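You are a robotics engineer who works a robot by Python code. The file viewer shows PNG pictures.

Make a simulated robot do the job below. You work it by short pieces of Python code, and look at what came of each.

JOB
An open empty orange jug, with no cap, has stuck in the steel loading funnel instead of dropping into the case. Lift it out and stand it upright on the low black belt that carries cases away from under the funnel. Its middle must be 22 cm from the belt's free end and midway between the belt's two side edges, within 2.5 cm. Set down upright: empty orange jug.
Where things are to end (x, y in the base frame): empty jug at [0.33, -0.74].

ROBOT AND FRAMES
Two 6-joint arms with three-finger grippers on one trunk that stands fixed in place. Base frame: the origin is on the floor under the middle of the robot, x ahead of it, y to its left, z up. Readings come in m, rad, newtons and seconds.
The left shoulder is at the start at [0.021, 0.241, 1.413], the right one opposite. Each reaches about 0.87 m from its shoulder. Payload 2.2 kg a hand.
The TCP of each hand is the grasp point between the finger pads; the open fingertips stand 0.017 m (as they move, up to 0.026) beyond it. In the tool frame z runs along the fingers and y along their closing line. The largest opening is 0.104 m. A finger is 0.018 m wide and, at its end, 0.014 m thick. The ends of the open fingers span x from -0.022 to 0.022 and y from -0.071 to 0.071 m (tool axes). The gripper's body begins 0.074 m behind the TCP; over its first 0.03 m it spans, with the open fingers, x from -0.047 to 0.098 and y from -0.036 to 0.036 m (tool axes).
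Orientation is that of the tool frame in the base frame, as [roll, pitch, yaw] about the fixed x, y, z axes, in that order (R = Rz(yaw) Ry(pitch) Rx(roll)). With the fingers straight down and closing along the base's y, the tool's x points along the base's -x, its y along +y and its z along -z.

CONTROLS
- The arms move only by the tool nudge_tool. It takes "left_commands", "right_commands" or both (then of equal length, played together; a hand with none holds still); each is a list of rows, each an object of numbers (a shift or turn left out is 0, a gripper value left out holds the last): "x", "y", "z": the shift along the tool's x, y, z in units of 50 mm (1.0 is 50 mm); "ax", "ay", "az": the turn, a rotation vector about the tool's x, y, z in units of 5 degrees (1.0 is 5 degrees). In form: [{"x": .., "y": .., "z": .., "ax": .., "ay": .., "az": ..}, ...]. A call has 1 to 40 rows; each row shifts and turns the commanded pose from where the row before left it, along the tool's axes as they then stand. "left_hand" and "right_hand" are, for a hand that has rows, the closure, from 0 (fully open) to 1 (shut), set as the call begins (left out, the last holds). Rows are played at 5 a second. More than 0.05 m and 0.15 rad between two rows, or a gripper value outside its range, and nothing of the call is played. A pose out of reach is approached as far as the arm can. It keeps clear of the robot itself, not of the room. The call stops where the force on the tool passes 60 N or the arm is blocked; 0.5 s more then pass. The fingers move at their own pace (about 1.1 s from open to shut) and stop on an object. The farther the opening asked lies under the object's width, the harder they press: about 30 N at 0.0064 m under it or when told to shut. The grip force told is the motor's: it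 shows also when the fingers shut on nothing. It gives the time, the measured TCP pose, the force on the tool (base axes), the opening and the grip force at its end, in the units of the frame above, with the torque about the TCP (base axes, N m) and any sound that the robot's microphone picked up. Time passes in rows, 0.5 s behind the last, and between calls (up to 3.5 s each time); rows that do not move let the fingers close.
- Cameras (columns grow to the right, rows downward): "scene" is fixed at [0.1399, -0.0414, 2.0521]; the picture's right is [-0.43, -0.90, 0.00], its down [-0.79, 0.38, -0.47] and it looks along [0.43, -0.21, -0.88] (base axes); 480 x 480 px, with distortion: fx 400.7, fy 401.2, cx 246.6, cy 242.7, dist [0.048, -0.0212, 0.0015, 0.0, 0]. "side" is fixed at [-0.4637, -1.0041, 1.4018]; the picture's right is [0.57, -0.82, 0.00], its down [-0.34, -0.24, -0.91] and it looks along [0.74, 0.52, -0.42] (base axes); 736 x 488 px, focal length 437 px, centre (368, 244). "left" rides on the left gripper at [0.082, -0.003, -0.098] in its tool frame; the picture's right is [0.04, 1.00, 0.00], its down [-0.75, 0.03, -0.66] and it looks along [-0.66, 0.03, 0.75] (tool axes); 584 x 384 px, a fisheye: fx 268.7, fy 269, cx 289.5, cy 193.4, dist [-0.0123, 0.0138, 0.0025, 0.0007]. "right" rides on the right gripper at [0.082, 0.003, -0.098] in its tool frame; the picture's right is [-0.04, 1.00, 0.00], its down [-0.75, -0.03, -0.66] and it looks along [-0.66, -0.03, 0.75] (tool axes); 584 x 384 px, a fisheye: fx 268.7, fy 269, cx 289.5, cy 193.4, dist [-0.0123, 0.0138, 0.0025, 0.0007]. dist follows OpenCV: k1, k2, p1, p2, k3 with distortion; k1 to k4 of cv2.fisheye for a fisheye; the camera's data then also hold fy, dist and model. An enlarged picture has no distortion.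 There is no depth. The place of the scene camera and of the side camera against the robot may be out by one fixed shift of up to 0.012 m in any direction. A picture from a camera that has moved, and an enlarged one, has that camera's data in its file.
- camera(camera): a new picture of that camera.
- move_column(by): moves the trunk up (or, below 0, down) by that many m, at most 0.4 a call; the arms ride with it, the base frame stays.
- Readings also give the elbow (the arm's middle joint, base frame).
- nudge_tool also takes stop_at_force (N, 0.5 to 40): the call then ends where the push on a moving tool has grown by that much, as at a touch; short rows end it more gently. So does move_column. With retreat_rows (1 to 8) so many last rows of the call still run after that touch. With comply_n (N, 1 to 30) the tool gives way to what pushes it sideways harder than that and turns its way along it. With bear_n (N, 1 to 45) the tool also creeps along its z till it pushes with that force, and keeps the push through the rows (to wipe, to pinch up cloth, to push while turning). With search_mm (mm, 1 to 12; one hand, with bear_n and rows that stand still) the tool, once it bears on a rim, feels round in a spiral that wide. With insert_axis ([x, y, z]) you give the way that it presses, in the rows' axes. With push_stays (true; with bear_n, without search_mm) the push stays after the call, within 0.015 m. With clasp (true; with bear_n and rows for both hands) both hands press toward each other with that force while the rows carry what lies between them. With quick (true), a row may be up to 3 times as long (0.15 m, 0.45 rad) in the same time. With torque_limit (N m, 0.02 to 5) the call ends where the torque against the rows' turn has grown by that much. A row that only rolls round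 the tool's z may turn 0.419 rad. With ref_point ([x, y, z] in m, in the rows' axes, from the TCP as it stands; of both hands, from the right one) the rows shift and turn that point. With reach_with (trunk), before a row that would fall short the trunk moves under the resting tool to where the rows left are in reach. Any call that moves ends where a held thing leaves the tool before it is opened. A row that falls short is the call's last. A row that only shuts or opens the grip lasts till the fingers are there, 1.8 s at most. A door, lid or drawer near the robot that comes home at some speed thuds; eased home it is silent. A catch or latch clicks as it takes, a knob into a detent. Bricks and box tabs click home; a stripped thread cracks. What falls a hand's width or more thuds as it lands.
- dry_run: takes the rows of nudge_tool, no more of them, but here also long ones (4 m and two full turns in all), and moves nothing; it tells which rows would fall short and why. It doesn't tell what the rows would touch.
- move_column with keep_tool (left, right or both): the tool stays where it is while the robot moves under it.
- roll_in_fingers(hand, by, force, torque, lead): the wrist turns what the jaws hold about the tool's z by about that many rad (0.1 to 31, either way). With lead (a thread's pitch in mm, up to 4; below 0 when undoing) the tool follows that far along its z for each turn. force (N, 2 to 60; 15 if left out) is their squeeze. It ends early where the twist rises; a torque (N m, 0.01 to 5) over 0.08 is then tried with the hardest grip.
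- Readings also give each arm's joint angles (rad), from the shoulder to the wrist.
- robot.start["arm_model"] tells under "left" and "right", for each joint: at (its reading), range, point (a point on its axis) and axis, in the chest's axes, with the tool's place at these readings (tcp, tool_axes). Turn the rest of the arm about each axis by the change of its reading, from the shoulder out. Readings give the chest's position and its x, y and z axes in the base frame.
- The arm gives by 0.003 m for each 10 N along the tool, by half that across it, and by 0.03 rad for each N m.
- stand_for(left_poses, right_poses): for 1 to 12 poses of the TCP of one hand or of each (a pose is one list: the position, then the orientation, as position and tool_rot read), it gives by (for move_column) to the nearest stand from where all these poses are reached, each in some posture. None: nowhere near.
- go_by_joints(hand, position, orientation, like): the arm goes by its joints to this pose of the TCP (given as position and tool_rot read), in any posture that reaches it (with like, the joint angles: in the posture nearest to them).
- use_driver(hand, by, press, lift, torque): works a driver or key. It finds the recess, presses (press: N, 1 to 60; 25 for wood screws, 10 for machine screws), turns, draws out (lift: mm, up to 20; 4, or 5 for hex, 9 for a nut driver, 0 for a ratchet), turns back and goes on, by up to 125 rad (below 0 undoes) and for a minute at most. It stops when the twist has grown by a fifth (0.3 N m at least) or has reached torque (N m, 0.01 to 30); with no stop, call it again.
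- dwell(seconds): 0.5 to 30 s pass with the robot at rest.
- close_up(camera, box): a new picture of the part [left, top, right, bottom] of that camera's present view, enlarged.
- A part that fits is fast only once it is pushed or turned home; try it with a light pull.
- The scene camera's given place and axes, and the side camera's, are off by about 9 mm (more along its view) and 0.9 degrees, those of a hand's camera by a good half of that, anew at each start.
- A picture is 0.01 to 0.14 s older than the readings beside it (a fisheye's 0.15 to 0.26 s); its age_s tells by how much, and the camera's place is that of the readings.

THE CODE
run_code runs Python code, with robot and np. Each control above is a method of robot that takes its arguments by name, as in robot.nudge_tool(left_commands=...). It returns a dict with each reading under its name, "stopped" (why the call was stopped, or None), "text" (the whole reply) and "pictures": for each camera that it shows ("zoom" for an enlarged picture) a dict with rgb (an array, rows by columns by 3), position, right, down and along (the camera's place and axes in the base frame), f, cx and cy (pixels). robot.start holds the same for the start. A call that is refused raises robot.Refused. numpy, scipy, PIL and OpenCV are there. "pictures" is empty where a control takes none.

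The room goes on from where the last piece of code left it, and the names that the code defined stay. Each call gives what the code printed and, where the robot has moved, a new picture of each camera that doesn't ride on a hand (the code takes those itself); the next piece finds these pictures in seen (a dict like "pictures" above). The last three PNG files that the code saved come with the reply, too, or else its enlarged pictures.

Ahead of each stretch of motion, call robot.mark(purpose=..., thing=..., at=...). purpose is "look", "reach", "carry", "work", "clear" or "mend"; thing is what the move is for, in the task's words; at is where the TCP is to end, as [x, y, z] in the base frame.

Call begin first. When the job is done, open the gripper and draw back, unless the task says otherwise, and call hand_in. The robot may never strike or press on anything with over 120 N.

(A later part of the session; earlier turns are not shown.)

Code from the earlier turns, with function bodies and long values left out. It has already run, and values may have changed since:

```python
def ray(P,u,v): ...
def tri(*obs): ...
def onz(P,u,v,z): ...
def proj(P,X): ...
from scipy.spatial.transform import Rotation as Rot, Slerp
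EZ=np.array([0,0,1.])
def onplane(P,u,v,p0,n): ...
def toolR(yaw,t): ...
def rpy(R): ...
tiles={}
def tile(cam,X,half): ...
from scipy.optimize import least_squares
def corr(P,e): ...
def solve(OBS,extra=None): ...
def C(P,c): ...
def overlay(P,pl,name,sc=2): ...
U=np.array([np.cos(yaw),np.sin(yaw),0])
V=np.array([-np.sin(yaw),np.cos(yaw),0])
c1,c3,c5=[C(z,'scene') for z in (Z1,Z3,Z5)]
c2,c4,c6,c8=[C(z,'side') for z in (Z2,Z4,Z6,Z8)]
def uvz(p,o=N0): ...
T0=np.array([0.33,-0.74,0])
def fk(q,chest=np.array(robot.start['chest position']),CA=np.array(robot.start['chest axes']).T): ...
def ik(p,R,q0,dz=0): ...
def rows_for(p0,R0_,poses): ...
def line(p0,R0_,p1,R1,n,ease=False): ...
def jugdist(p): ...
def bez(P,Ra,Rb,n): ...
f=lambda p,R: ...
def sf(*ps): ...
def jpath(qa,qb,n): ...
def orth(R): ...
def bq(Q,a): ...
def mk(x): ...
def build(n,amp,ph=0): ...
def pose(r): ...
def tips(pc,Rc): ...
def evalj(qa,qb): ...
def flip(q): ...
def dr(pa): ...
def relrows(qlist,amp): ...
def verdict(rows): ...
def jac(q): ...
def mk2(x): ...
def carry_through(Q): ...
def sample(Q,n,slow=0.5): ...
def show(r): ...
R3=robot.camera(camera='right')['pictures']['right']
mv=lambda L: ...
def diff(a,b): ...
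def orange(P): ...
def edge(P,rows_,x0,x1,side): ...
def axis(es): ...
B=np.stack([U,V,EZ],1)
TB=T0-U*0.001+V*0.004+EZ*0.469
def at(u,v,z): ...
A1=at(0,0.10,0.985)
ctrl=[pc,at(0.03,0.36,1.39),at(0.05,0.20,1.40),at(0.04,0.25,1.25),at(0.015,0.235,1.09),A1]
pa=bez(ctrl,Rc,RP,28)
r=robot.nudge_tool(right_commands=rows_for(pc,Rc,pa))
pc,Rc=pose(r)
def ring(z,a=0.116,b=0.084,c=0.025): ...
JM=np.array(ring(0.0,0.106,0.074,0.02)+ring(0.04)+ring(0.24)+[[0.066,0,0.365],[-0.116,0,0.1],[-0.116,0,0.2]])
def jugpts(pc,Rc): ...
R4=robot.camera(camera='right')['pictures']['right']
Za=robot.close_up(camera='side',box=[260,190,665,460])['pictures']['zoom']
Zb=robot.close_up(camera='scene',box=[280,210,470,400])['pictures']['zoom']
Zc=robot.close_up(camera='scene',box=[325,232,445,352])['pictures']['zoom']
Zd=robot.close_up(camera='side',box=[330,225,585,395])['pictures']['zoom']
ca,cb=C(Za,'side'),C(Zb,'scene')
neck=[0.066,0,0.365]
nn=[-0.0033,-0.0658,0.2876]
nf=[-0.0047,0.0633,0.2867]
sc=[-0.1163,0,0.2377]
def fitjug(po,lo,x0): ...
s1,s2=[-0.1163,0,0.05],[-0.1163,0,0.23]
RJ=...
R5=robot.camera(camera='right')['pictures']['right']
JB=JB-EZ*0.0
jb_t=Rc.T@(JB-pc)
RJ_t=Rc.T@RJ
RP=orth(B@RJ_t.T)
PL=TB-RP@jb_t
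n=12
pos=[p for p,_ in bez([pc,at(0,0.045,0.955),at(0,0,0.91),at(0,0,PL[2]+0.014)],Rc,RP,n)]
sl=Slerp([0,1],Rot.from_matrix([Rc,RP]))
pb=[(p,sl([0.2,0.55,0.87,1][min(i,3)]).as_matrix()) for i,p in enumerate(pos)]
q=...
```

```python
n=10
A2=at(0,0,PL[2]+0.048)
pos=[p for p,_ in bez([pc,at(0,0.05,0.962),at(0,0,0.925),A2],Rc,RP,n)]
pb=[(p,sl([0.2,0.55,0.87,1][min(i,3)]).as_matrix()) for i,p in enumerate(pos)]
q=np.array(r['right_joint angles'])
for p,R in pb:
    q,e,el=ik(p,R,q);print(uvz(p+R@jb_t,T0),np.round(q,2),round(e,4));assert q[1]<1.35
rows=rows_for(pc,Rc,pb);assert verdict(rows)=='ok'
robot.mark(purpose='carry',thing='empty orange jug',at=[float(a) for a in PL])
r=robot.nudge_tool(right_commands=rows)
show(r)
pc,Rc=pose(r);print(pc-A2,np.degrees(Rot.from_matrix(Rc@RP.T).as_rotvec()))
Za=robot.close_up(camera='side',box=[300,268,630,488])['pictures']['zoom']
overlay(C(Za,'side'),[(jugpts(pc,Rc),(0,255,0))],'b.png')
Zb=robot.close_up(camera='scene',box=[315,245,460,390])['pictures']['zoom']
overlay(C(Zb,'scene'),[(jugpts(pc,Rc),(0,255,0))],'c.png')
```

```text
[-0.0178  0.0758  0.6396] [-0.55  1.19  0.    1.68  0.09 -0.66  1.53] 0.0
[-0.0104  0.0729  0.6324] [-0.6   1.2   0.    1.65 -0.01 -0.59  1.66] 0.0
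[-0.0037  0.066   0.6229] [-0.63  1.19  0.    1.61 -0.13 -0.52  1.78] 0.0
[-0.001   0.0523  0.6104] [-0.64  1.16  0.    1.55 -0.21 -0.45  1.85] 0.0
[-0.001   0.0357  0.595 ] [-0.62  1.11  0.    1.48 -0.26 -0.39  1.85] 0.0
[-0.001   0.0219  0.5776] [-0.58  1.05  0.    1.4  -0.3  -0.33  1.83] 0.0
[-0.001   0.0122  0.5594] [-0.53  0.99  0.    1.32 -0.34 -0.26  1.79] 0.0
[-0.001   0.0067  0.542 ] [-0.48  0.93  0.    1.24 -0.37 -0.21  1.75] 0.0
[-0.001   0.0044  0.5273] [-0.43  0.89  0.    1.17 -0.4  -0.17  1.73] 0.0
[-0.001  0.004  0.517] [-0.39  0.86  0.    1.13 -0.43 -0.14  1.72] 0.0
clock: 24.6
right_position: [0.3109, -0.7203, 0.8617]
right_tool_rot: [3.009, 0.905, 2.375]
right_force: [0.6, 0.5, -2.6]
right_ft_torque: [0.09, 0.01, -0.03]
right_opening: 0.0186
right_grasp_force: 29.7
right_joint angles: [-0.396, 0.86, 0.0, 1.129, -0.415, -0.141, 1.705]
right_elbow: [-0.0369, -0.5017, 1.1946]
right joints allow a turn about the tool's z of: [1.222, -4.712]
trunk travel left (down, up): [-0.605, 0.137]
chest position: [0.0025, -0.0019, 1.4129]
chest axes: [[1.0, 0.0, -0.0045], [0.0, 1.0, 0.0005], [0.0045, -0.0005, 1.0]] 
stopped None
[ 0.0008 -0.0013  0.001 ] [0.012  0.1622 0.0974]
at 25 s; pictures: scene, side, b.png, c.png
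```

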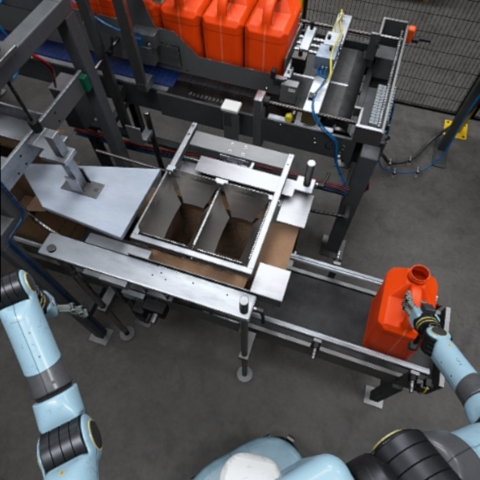

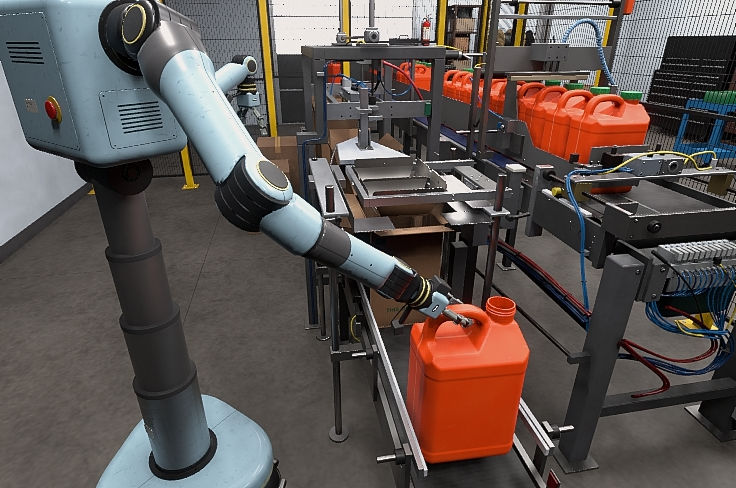

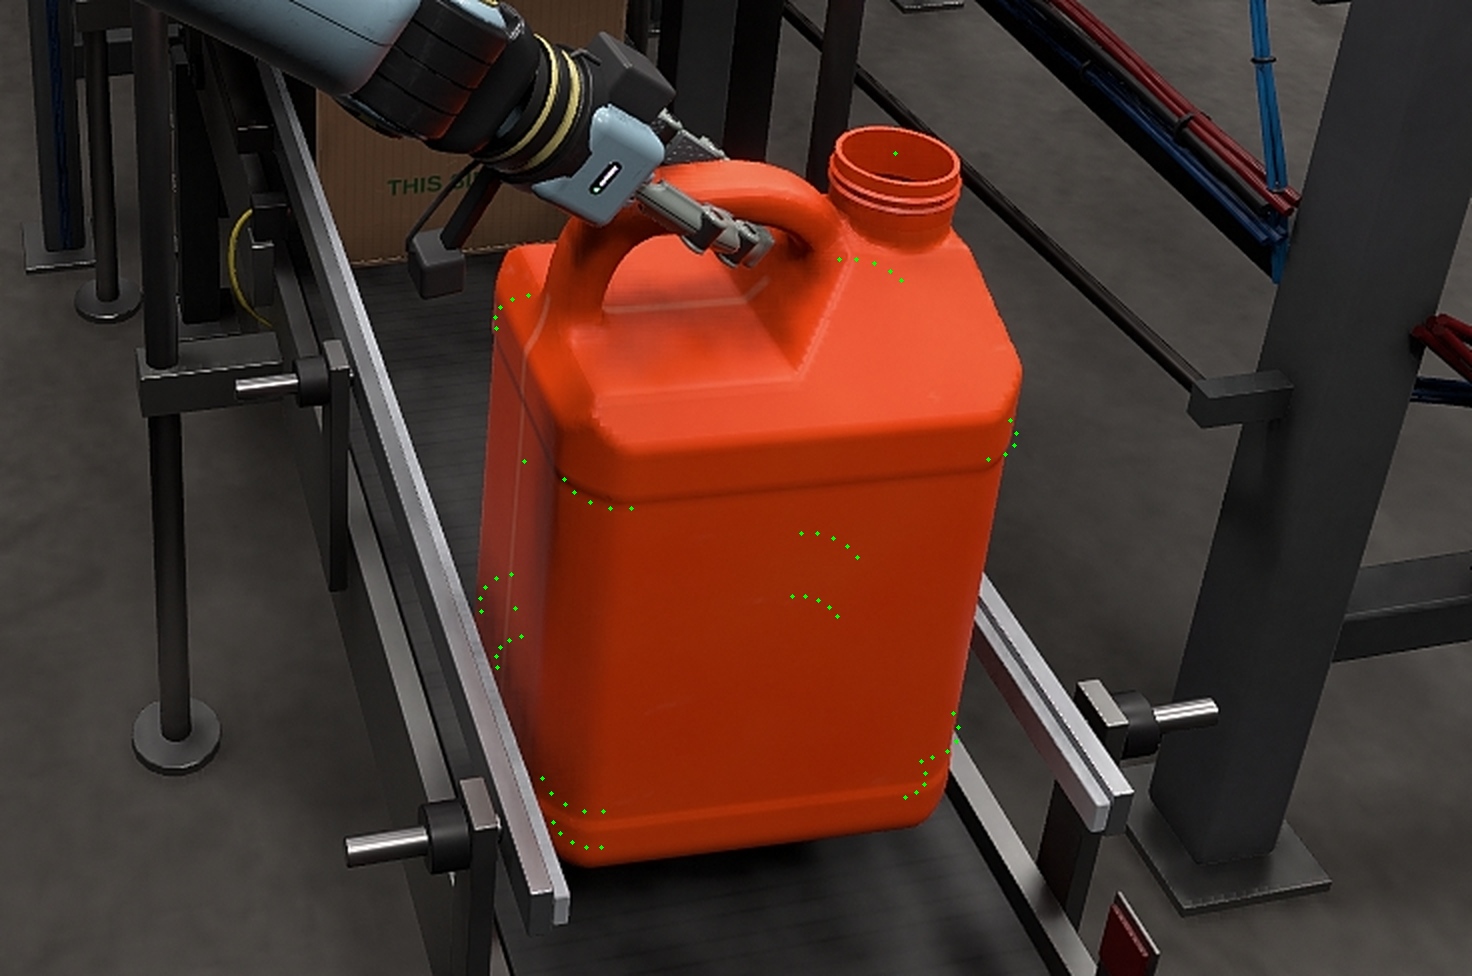

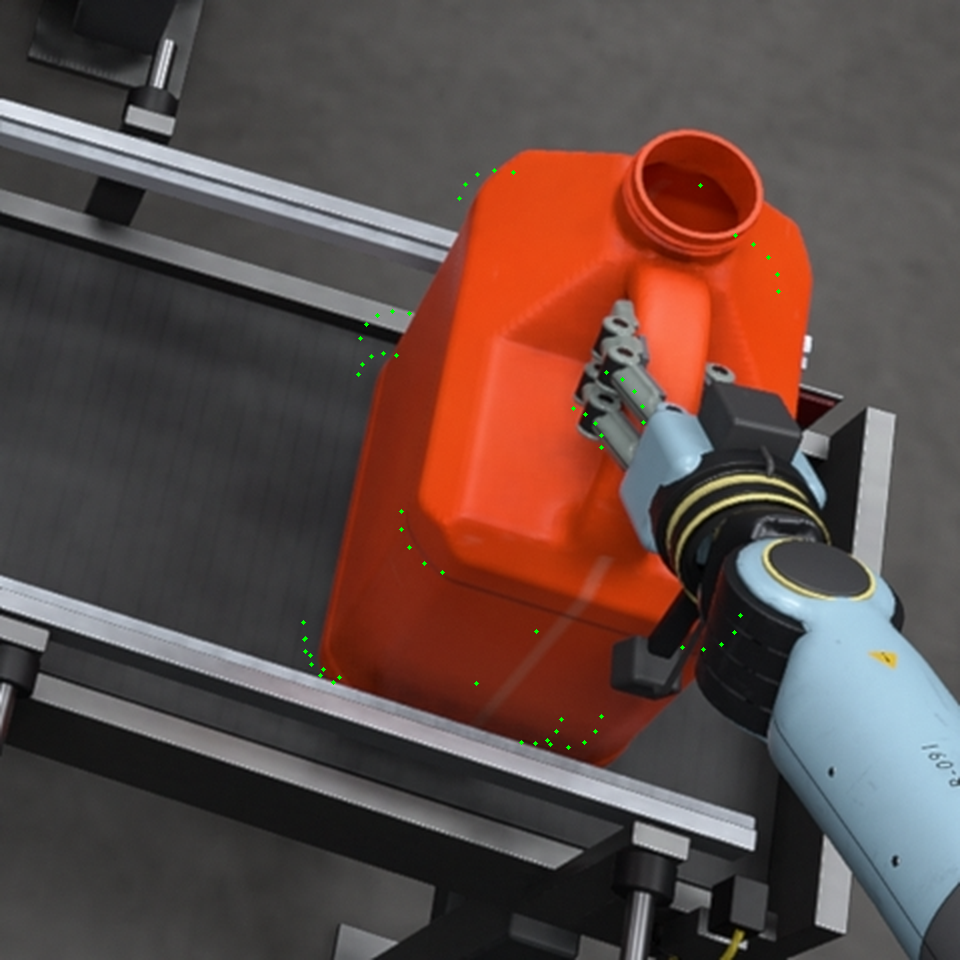

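```python
ca,cb=C(Za,'side'),C(Zb,'scene')
JB,RJ=fitjug([(cb,neck,(698,184)),(ca,neck,(896,155)),(cb,nf,(499,339)),(ca,nn,(799,380)),(cb,sc,(571,611)),(ca,sc,(522,412))],[(cb,s1,s2,(493,706)),(ca,s1,s2,(508,630))],pc+Rc@jb_t)
overlay(ca,[(JB+JM@RJ.T,(0,255,0))],'b.png');overlay(cb,[(JB+JM@RJ.T,(0,255,0))],'c.png')
print('belt/end stop line',[uvz(onz(c3,u/2,v/2,0.469),T0) for u,v in [(791,480),(773,660)]])
r0c=C(tiles['railfar','right'],'right');s0c=C(tiles['railfar','scene'],'scene')
print('end stop top corners',[(uvz(p,T0),e) for p,e in [tri((s0c,651%240,183),(r0c,548%240,558%240)),tri((s0c,676%240,188),(r0c,528%240,545%240))]])
print('far frame edge',[uvz(onz(c3,u/2,v/2,0.469),T0) for u,v in [(300,322),(600,410),(780,466)]],[uvz(onz(c4,u,v,0.469),T0) for u,v in [(400,268),(500,448)]])
```

```text
res [-0.6  0.7 -0.2  1.2  0.6  1.2  1.1 -0.3 -0.8  2.7  2.  -3.1  0.3 -1.2] bottom [-0.0085 -0.0162  0.5175] rot [-3.3508  1.5801 -0.6057]
belt/end stop line [array([ 0.1188, -0.2109,  0.469 ]), array([-0.0704, -0.2128,  0.469 ])]
end stop top corners [(array([ 0.1664, -0.2245,  0.5103]), [0.0007, 0.0007]), (array([ 0.1639, -0.2374,  0.519 ]), [0.0008, 0.0008])]
far frame edge [array([0.1298, 0.3059, 0.469 ]), array([ 0.1323, -0.0145,  0.469 ]), array([ 0.1303, -0.1987,  0.469 ])] [array([0.1407, 0.1712, 0.469 ]), array([ 0.1351, -0.1032,  0.469 ])]
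at 25 s; pictures: b.png, c.png
```

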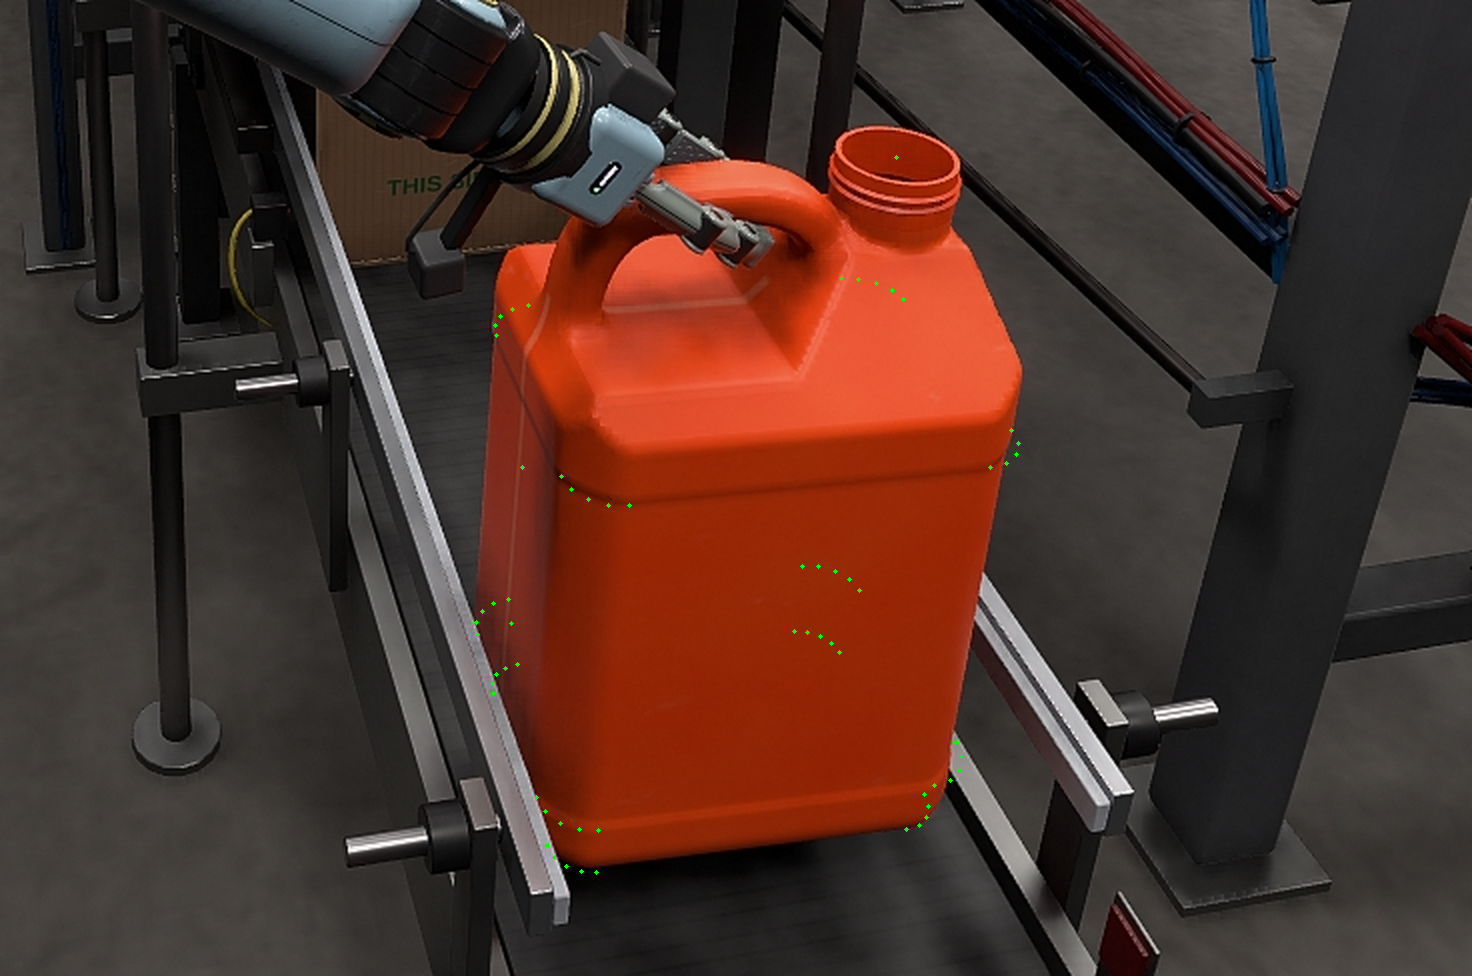

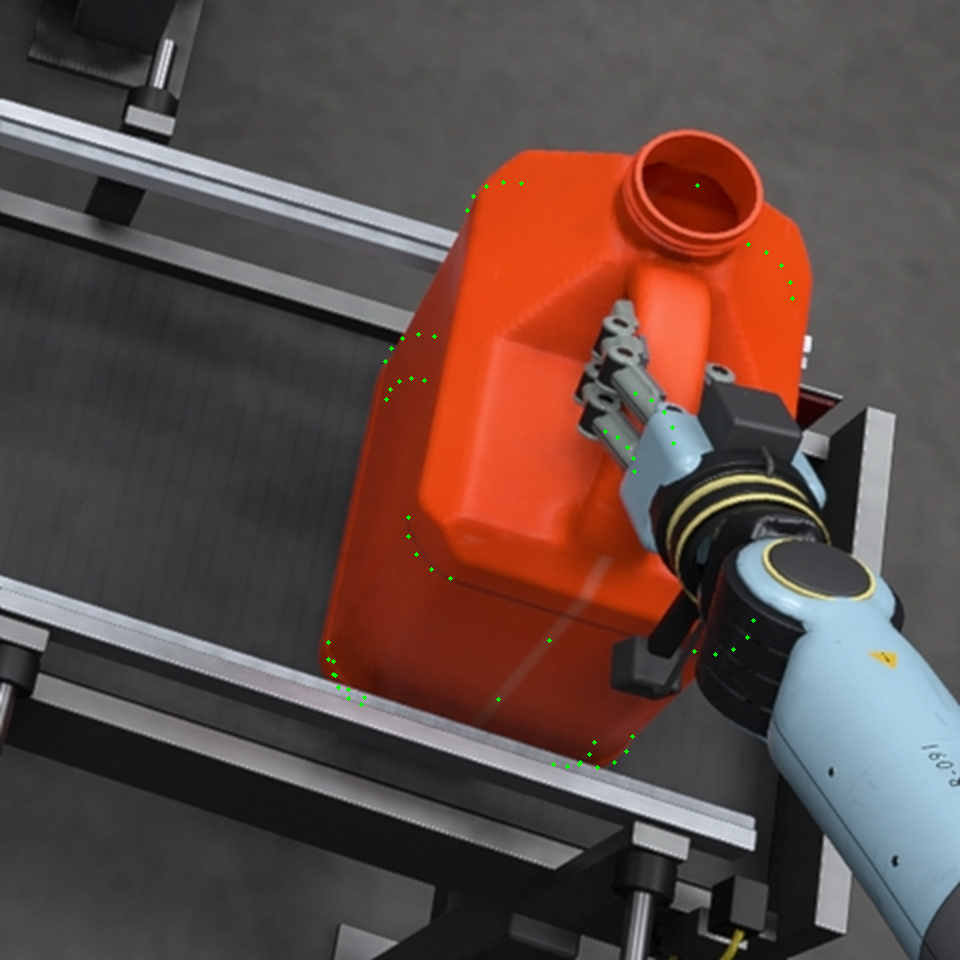

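```python
jb_t=Rc.T@(JB-pc);RJ_t=Rc.T@RJ
RP=orth(Rot.from_rotvec(B@np.radians([3.3,-1.3,2.2])).as_matrix()@Rc)
TB=T0-U*0.001+V*0.006+EZ*0.469
PL=TB-RP@jb_t;A3=PL.copy();A3[2]=pc[2]-0.012
pb=line(pc,Rc,A3,RP,4,ease=True);q=np.array(r['right_joint angles'])
for p,R in pb:
    q,e,el=ik(p,R,q);print(uvz(p,T0),uvz(p+R@jb_t,T0),np.round(q,2),round(e,4))
assert abs(q[4]+0.4)<0.5
rows=rows_for(pc,Rc,pb);assert verdict(rows)=='ok'
robot.mark(purpose='carry',thing='empty orange jug',at=[float(a) for a in PL])
r=robot.nudge_tool(right_commands=rows)
show(r)
assert r['stopped'] is None
r=robot.move_column(by=-0.046,stop_at_force=3.5)
show(r)
pc,Rc=pose(r);print('bottom',uvz(pc+Rc@jb_t,T0))
Za=robot.close_up(camera='side',box=[300,268,630,488])['pictures']['zoom']
overlay(C(Za,'side'),[(jugpts(pc,Rc),(0,255,0))],'b.png')
Zb=robot.close_up(camera='scene',box=[315,245,460,390])['pictures']['zoom']
overlay(C(Zb,'scene'),[(jugpts(pc,Rc),(0,255,0))],'c.png')
```

```text
[-0.0275  0.0006  0.8599] [-0.0074 -0.0129  0.5157] [-0.39  0.86  0.    1.11 -0.47 -0.12  1.75] 0.0
[-0.0277  0.0012  0.8557] [-0.0047 -0.0051  0.5114] [-0.37  0.84  0.    1.07 -0.78 -0.08  2.05] 0.0
[-0.0279  0.0017  0.8515] [-0.0021  0.0027  0.5073] [-0.35  0.83  0.    1.03 -1.55 -0.05  2.81] 0.0
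[-0.0279  0.0019  0.8497] [-0.001   0.006   0.5057] [-0.35  0.82  0.    1.03 -1.75 -0.05  3.  ] 0.0013
Traceback (most recent call last):
  File "code42", line 9, in <module>
    assert abs(q[4]+0.4)<0.5
           ^^^^^^^^^^^^^^^^^
AssertionError
at 25 s; pictures: none, as the robot has not moved
```

```python
qn=np.array(r['right_joint angles']);best=None
for yw in np.arange(-2.5,1.01,0.25):
    R_=orth(Rot.from_rotvec(B@np.radians([3.3,-1.3,yw])).as_matrix()@Rc)
    p_=TB-R_@jb_t;p_[2]=pc[2]-0.008
    q,e,_=ik(p_,R_,qn);c=abs(q[4]-qn[4])+0.05*abs(yw)
    if best is None or c<best[0]:best=(c,yw,p_,R_,q)
_,yw,A3,RP,q=best;print(yw,q);PL=TB-RP@jb_t
assert abs(q[4]+0.4)<0.4
pb=line(pc,Rc,A3,RP,4,ease=True)
rows=rows_for(pc,Rc,pb);assert verdict(rows)=='ok'
robot.mark(purpose='carry',thing='empty orange jug',at=[float(a) for a in PL])
r=robot.nudge_tool(right_commands=rows)
show(r)
assert r['stopped'] is None
r=robot.move_column(by=-0.05,stop_at_force=3.5)
show(r)
pc,Rc=pose(r);print('bottom',uvz(pc+Rc@jb_t,T0))
Za=robot.close_up(camera='side',box=[300,268,630,488])['pictures']['zoom']
overlay(C(Za,'side'),[(jugpts(pc,Rc),(0,255,0))],'b.png')
Zb=robot.close_up(camera='scene',box=[315,245,460,390])['pictures']['zoom']
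overlay(C(Zb,'scene'),[(jugpts(pc,Rc),(0,255,0))],'c.png')
```

```text
-2.5 [-0.3578  0.8204  0.      1.0821 -0.7377 -0.1275  2.0438]
clock: 25.6
right_position: [0.3133, -0.7167, 0.8518]
right_tool_rot: [2.916, 0.929, 2.256]
right_force: [-0.1, -0.4, -4.1]
right_ft_torque: [0.01, 0.03, 0.0]
right_opening: 0.0172
right_grasp_force: 29.8
right_joint angles: [-0.365, 0.819, 0.0, 1.089, -0.787, -0.134, 2.093]
right_elbow: [-0.0346, -0.4902, 1.1849]
right joints allow a turn about the tool's z of: [1.047, -5.061]
trunk travel left (down, up): [-0.605, 0.137]
chest position: [0.0026, -0.002, 1.4129]
chest axes: [[1.0, 0.0, -0.0046], [0.0, 1.0, 0.0005], [0.0046, -0.0005, 1.0]] 
stopped None
clock: 26.2
right_position: [0.3132, -0.7163, 0.8518]
right_tool_rot: [2.916, 0.931, 2.256]
right_force: [-0.5, -0.1, -3.8]
right_ft_torque: [0.01, -0.03, 0.02]
right_opening: 0.0022
right_grasp_force: 25.4
right_joint angles: [-0.367, 0.819, 0.0, 1.091, -0.789, -0.136, 2.093]
right_elbow: [-0.0346, -0.4902, 1.1849]
trunk travel left (down, up): [-0.605, 0.136]
chest position: [0.0025, -0.002, 1.4129]
chest axes: [[1.0, 0.0, -0.0046], [0.0, 1.0, 0.0005], [0.0046, -0.0005, 1.0]]
stopped: the force on the tool changed by as much as was asked; the commanded pose is now the measured one 
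stopped the force on the tool changed by as much as was asked; the commanded pose is now the measured one
bottom [-0.0004  0.0063  0.5079]
at 26 s; pictures: scene, side, b.png, c.png
```

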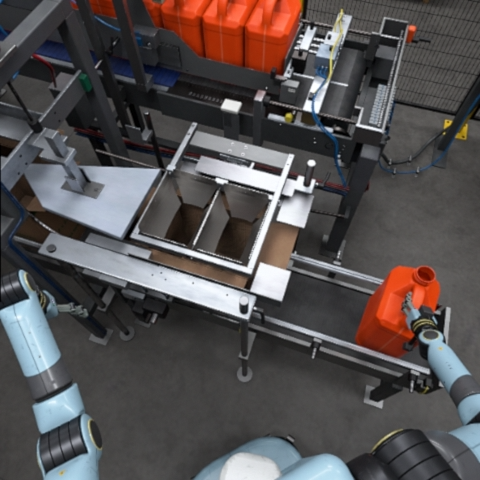

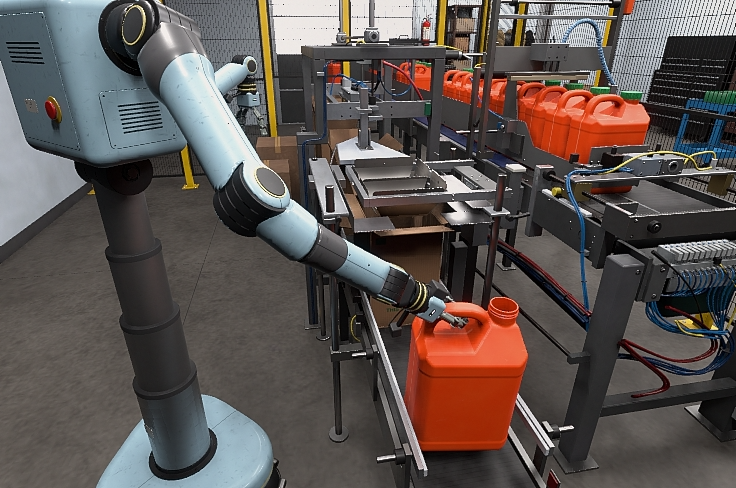

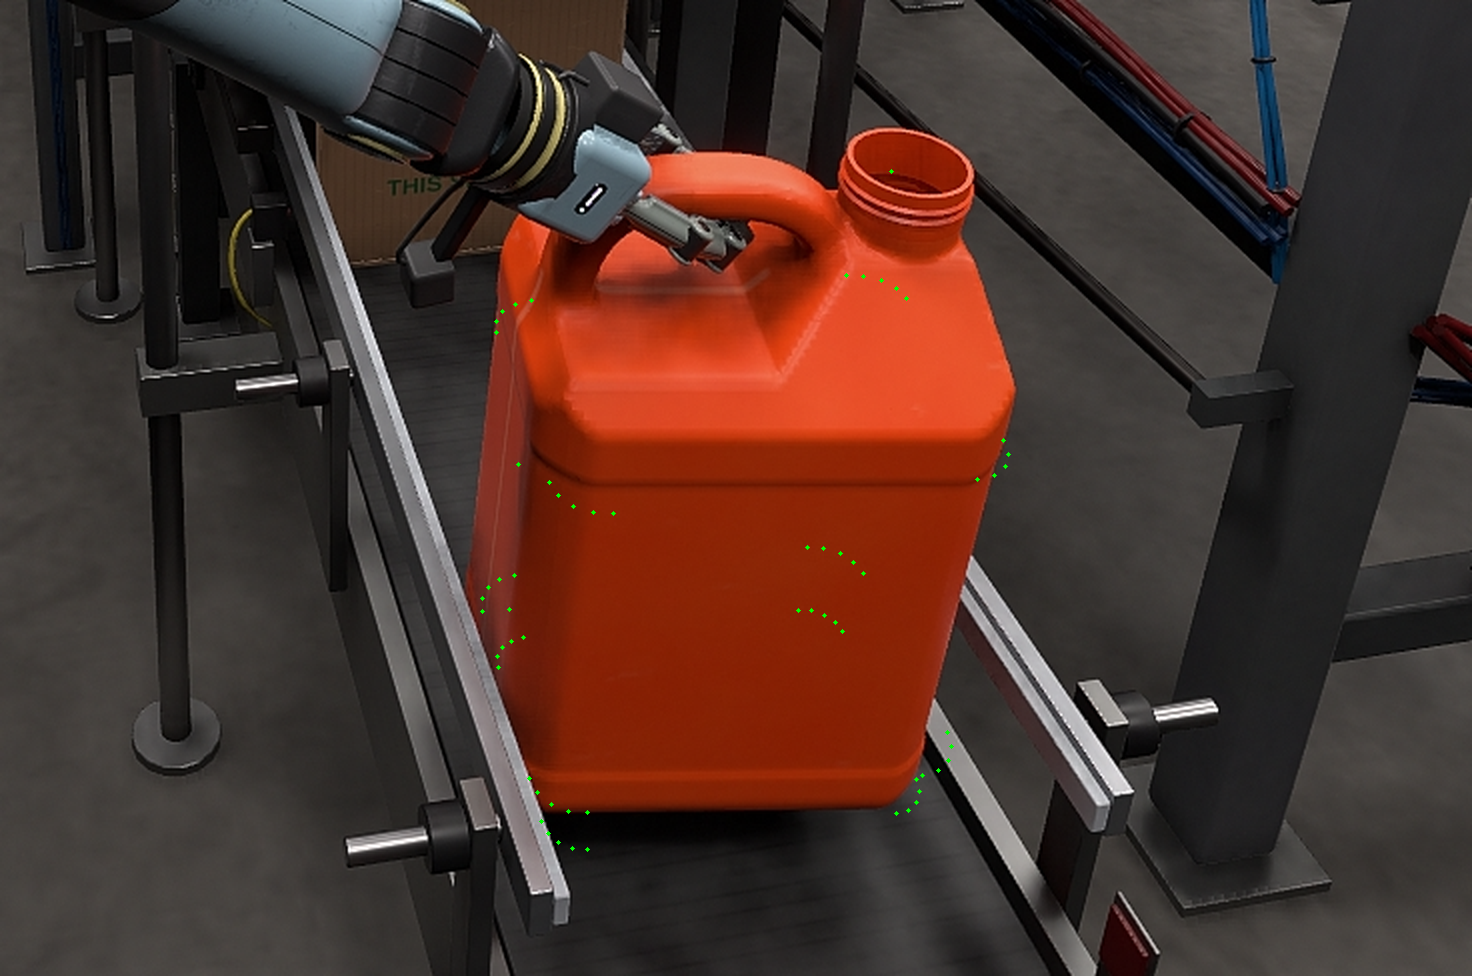

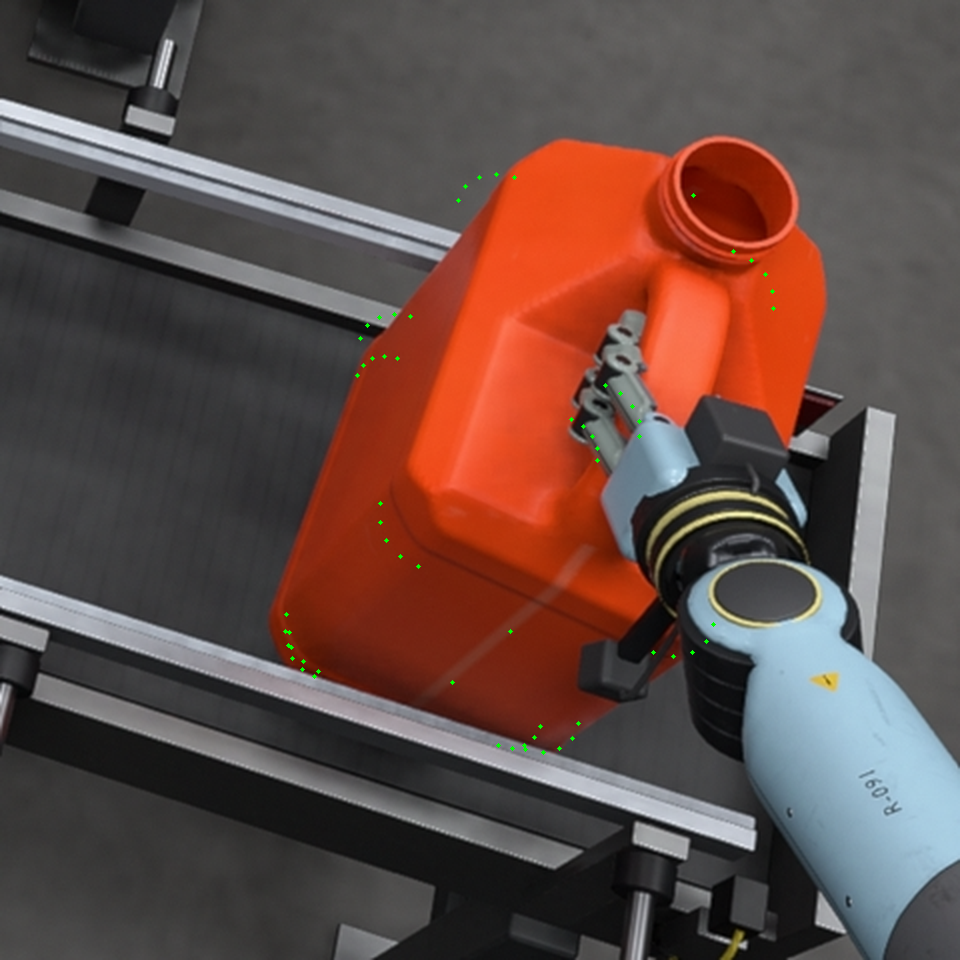

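```python
ca,cb=C(Za,'side'),C(Zb,'scene')
JB,RJ=fitjug([(cb,neck,(735,193)),(ca,neck,(910,164)),(cb,nf,(513,320)),(ca,nn,(781,385)),(cb,sc,(541,599)),(ca,sc,(516,371))],[(cb,s1,s2,(440,686)),(ca,s1,s2,(490,600))],pc+Rc@jb_t)
z=robot.close_up(camera='side',box=[300,268,630,488]);Zc=z['pictures']['zoom']
Zd=robot.close_up(camera='scene',box=[315,245,460,390])['pictures']['zoom']
overlay(C(Zc,'side'),[(JB+JM@RJ.T,(0,255,0))],'b.png');overlay(C(Zd,'scene'),[(JB+JM@RJ.T,(0,255,0))],'c.png')
R6=robot.camera(camera='right')['pictures']['right'];overlay(C(R6,'right'),[],'a.png')
w=np.array([uvz(p,T0) for p in JB+JM@RJ.T]);print(w.min(0),w.max(0))
```

```text
res [ 0.6 -0.2  0.2  1.  -0.2  0.6  1.1 -1.9 -0.9  1.4  0.1  0.3  0.2 -0.1] bottom [-0.0119  0.0088  0.5238] rot [ 1.8135  2.1579 -7.7496]
[-0.1333 -0.0948  0.5179] [0.1194 0.1029 0.8857]
at 26 s; pictures: b.png, c.png, a.png
```

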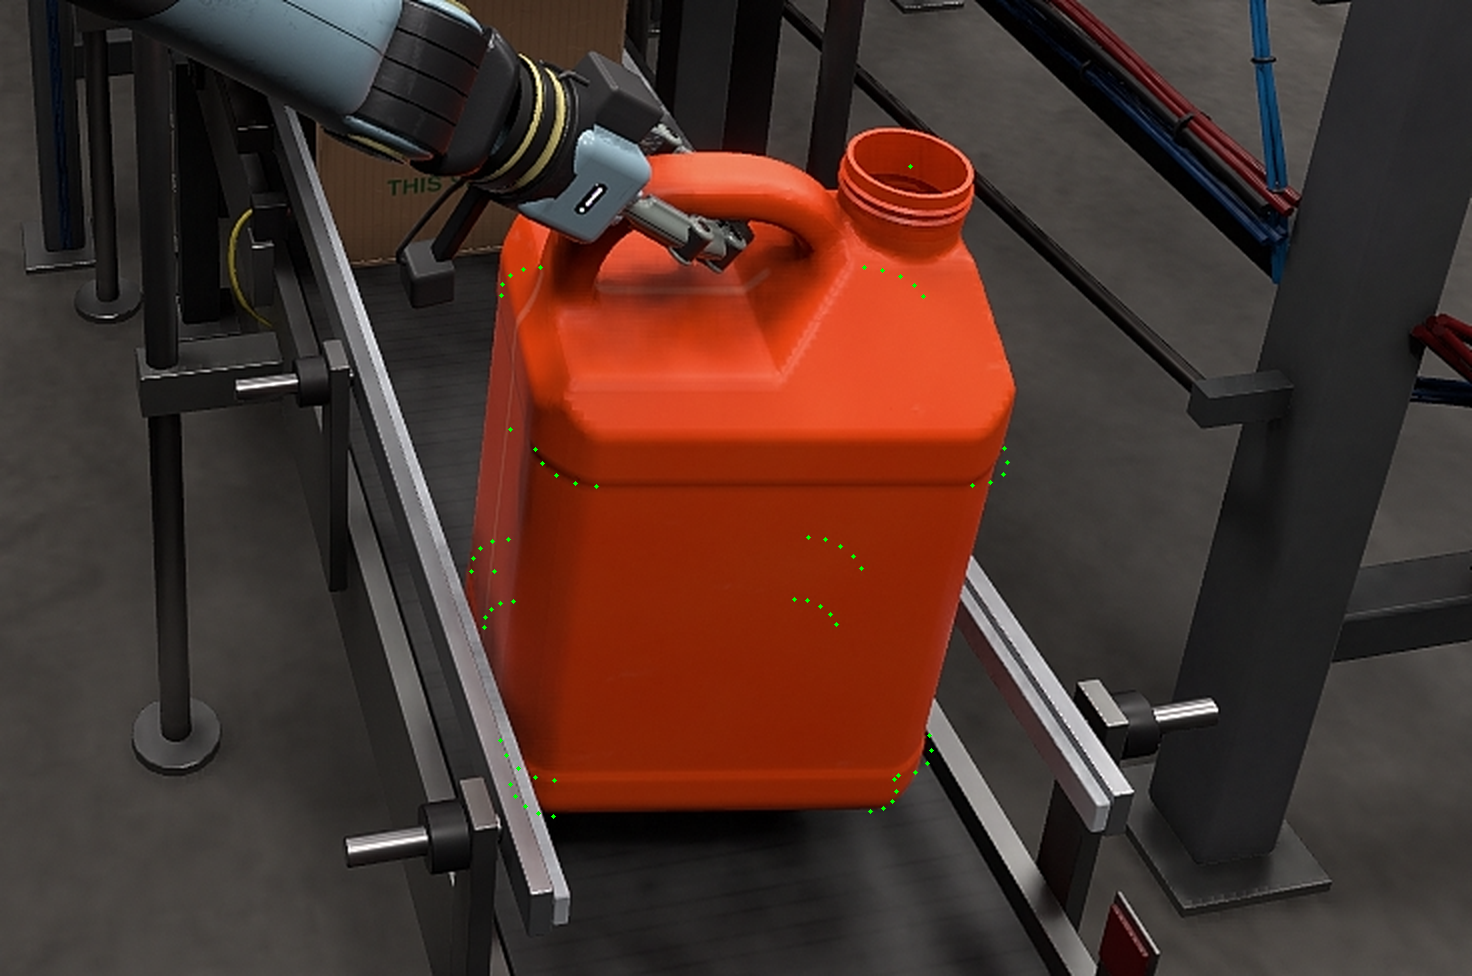

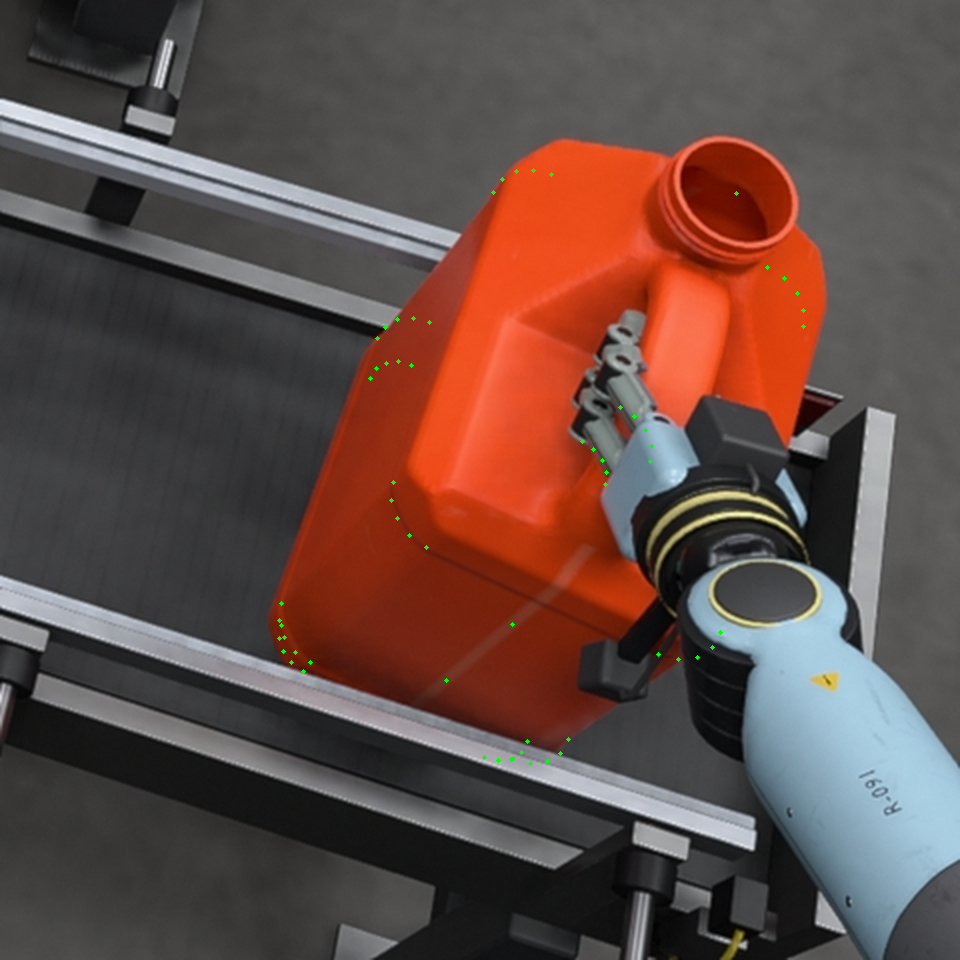

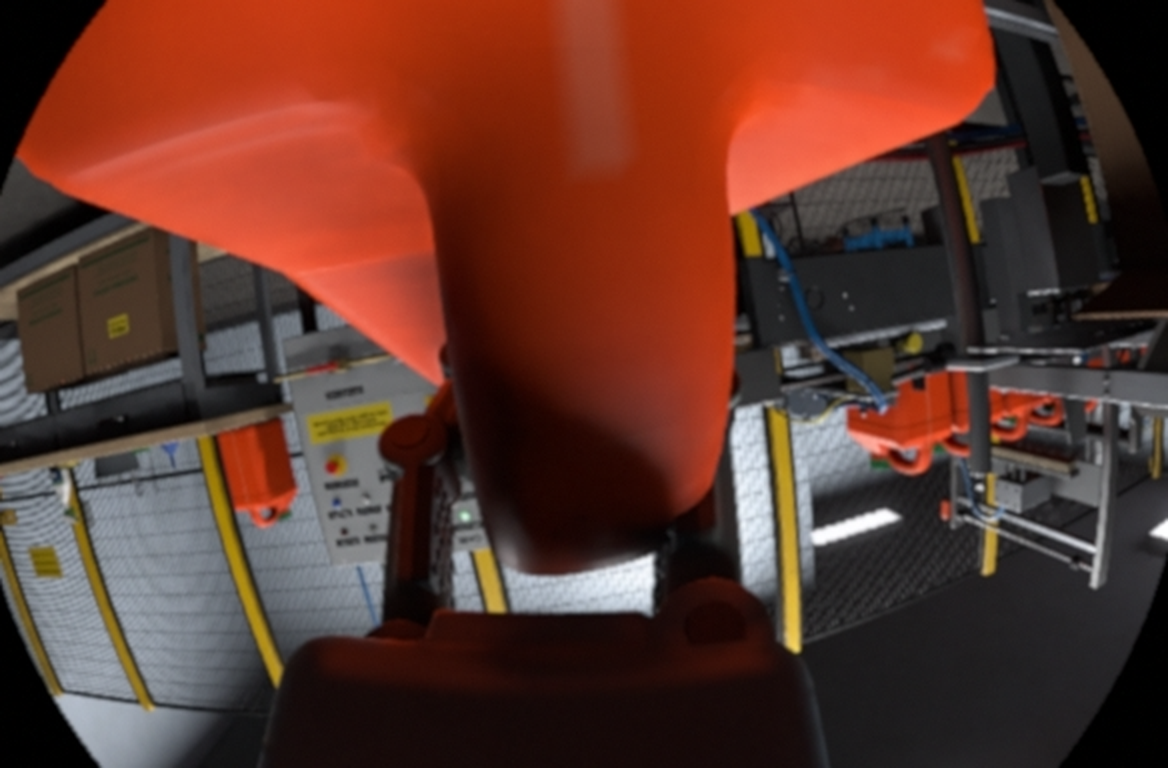

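```python
jb_t=Rc.T@(JB-pc);RJ_t=Rc.T@RJ
A4=pc+U*0.009-V*0.004-EZ*0.006
q,e,_=ik(A4,Rc,np.array(r['right_joint angles']));print(q,e)
rows=rows_for(pc,Rc,line(pc,Rc,A4,Rc,3));assert verdict(rows)=='ok'
robot.mark(purpose='carry',thing='empty orange jug',at=[float(a) for a in A4-EZ*0.05])
r=robot.nudge_tool(right_commands=rows)
show(r)
assert r['stopped'] is None
r=robot.move_column(by=-0.052,stop_at_force=4.5)
show(r)
pc,Rc=pose(r);print('bottom',uvz(pc+Rc@jb_t,T0))
Za=robot.close_up(camera='side',box=[300,268,630,488])['pictures']['zoom']
overlay(C(Za,'side'),[(jugpts(pc,Rc),(0,255,0))],'b.png')
Zb=robot.close_up(camera='scene',box=[315,245,460,390])['pictures']['zoom']
overlay(C(Zb,'scene'),[(jugpts(pc,Rc),(0,255,0))],'c.png')
```

```text
[-0.2991  0.796   0.      0.9989 -0.9601 -0.0858  2.2227] 6.05853979852298e-13
clock: 27.3
right_position: [0.3167, -0.7257, 0.8471]
right_tool_rot: [2.916, 0.929, 2.256]
right_force: [0.6, 0.3, -2.8]
right_ft_torque: [0.02, -0.06, 0.0]
right_opening: 0.0022
right_grasp_force: 25.7
right_joint angles: [-0.312, 0.803, 0.0, 1.012, -0.937, -0.089, 2.211]
right_elbow: [-0.0232, -0.4877, 1.1796]
right joints allow a turn about the tool's z of: [0.873, -5.411]
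trunk travel left (down, up): [-0.605, 0.136]
chest position: [0.0026, -0.002, 1.4129]
chest axes: [[1.0, 0.0, -0.0046], [0.0, 1.0, 0.0005], [0.0046, -0.0005, 1.0]] 
stopped None
clock: 31.1
right_position: [0.316, -0.7261, 0.7946]
right_tool_rot: [2.916, 0.929, 2.256]
right_force: [1.1, 0.9, -2.5]
right_ft_torque: [0.01, -0.02, -0.01]
right_opening: 0.0022
right_grasp_force: 25.8
right_joint angles: [-0.307, 0.803, 0.0, 1.007, -0.988, -0.087, 2.262]
right_elbow: [-0.0231, -0.4845, 1.1264]
trunk travel left (down, up): [-0.556, 0.186]
chest position: [0.003, 0.0003, 1.3634]
chest axes: [[1.0, 0.0, -0.0097], [0.0, 1.0, 0.0004], [0.0097, -0.0004, 1.0]]
stopped: the held thing left the tool; the commanded pose is now the measured one 
stopped the held thing left the tool; the commanded pose is now the measured one
bottom [-0.0036  0.0039  0.4666]
at 31 s; pictures: scene, side, b.png, c.png
```

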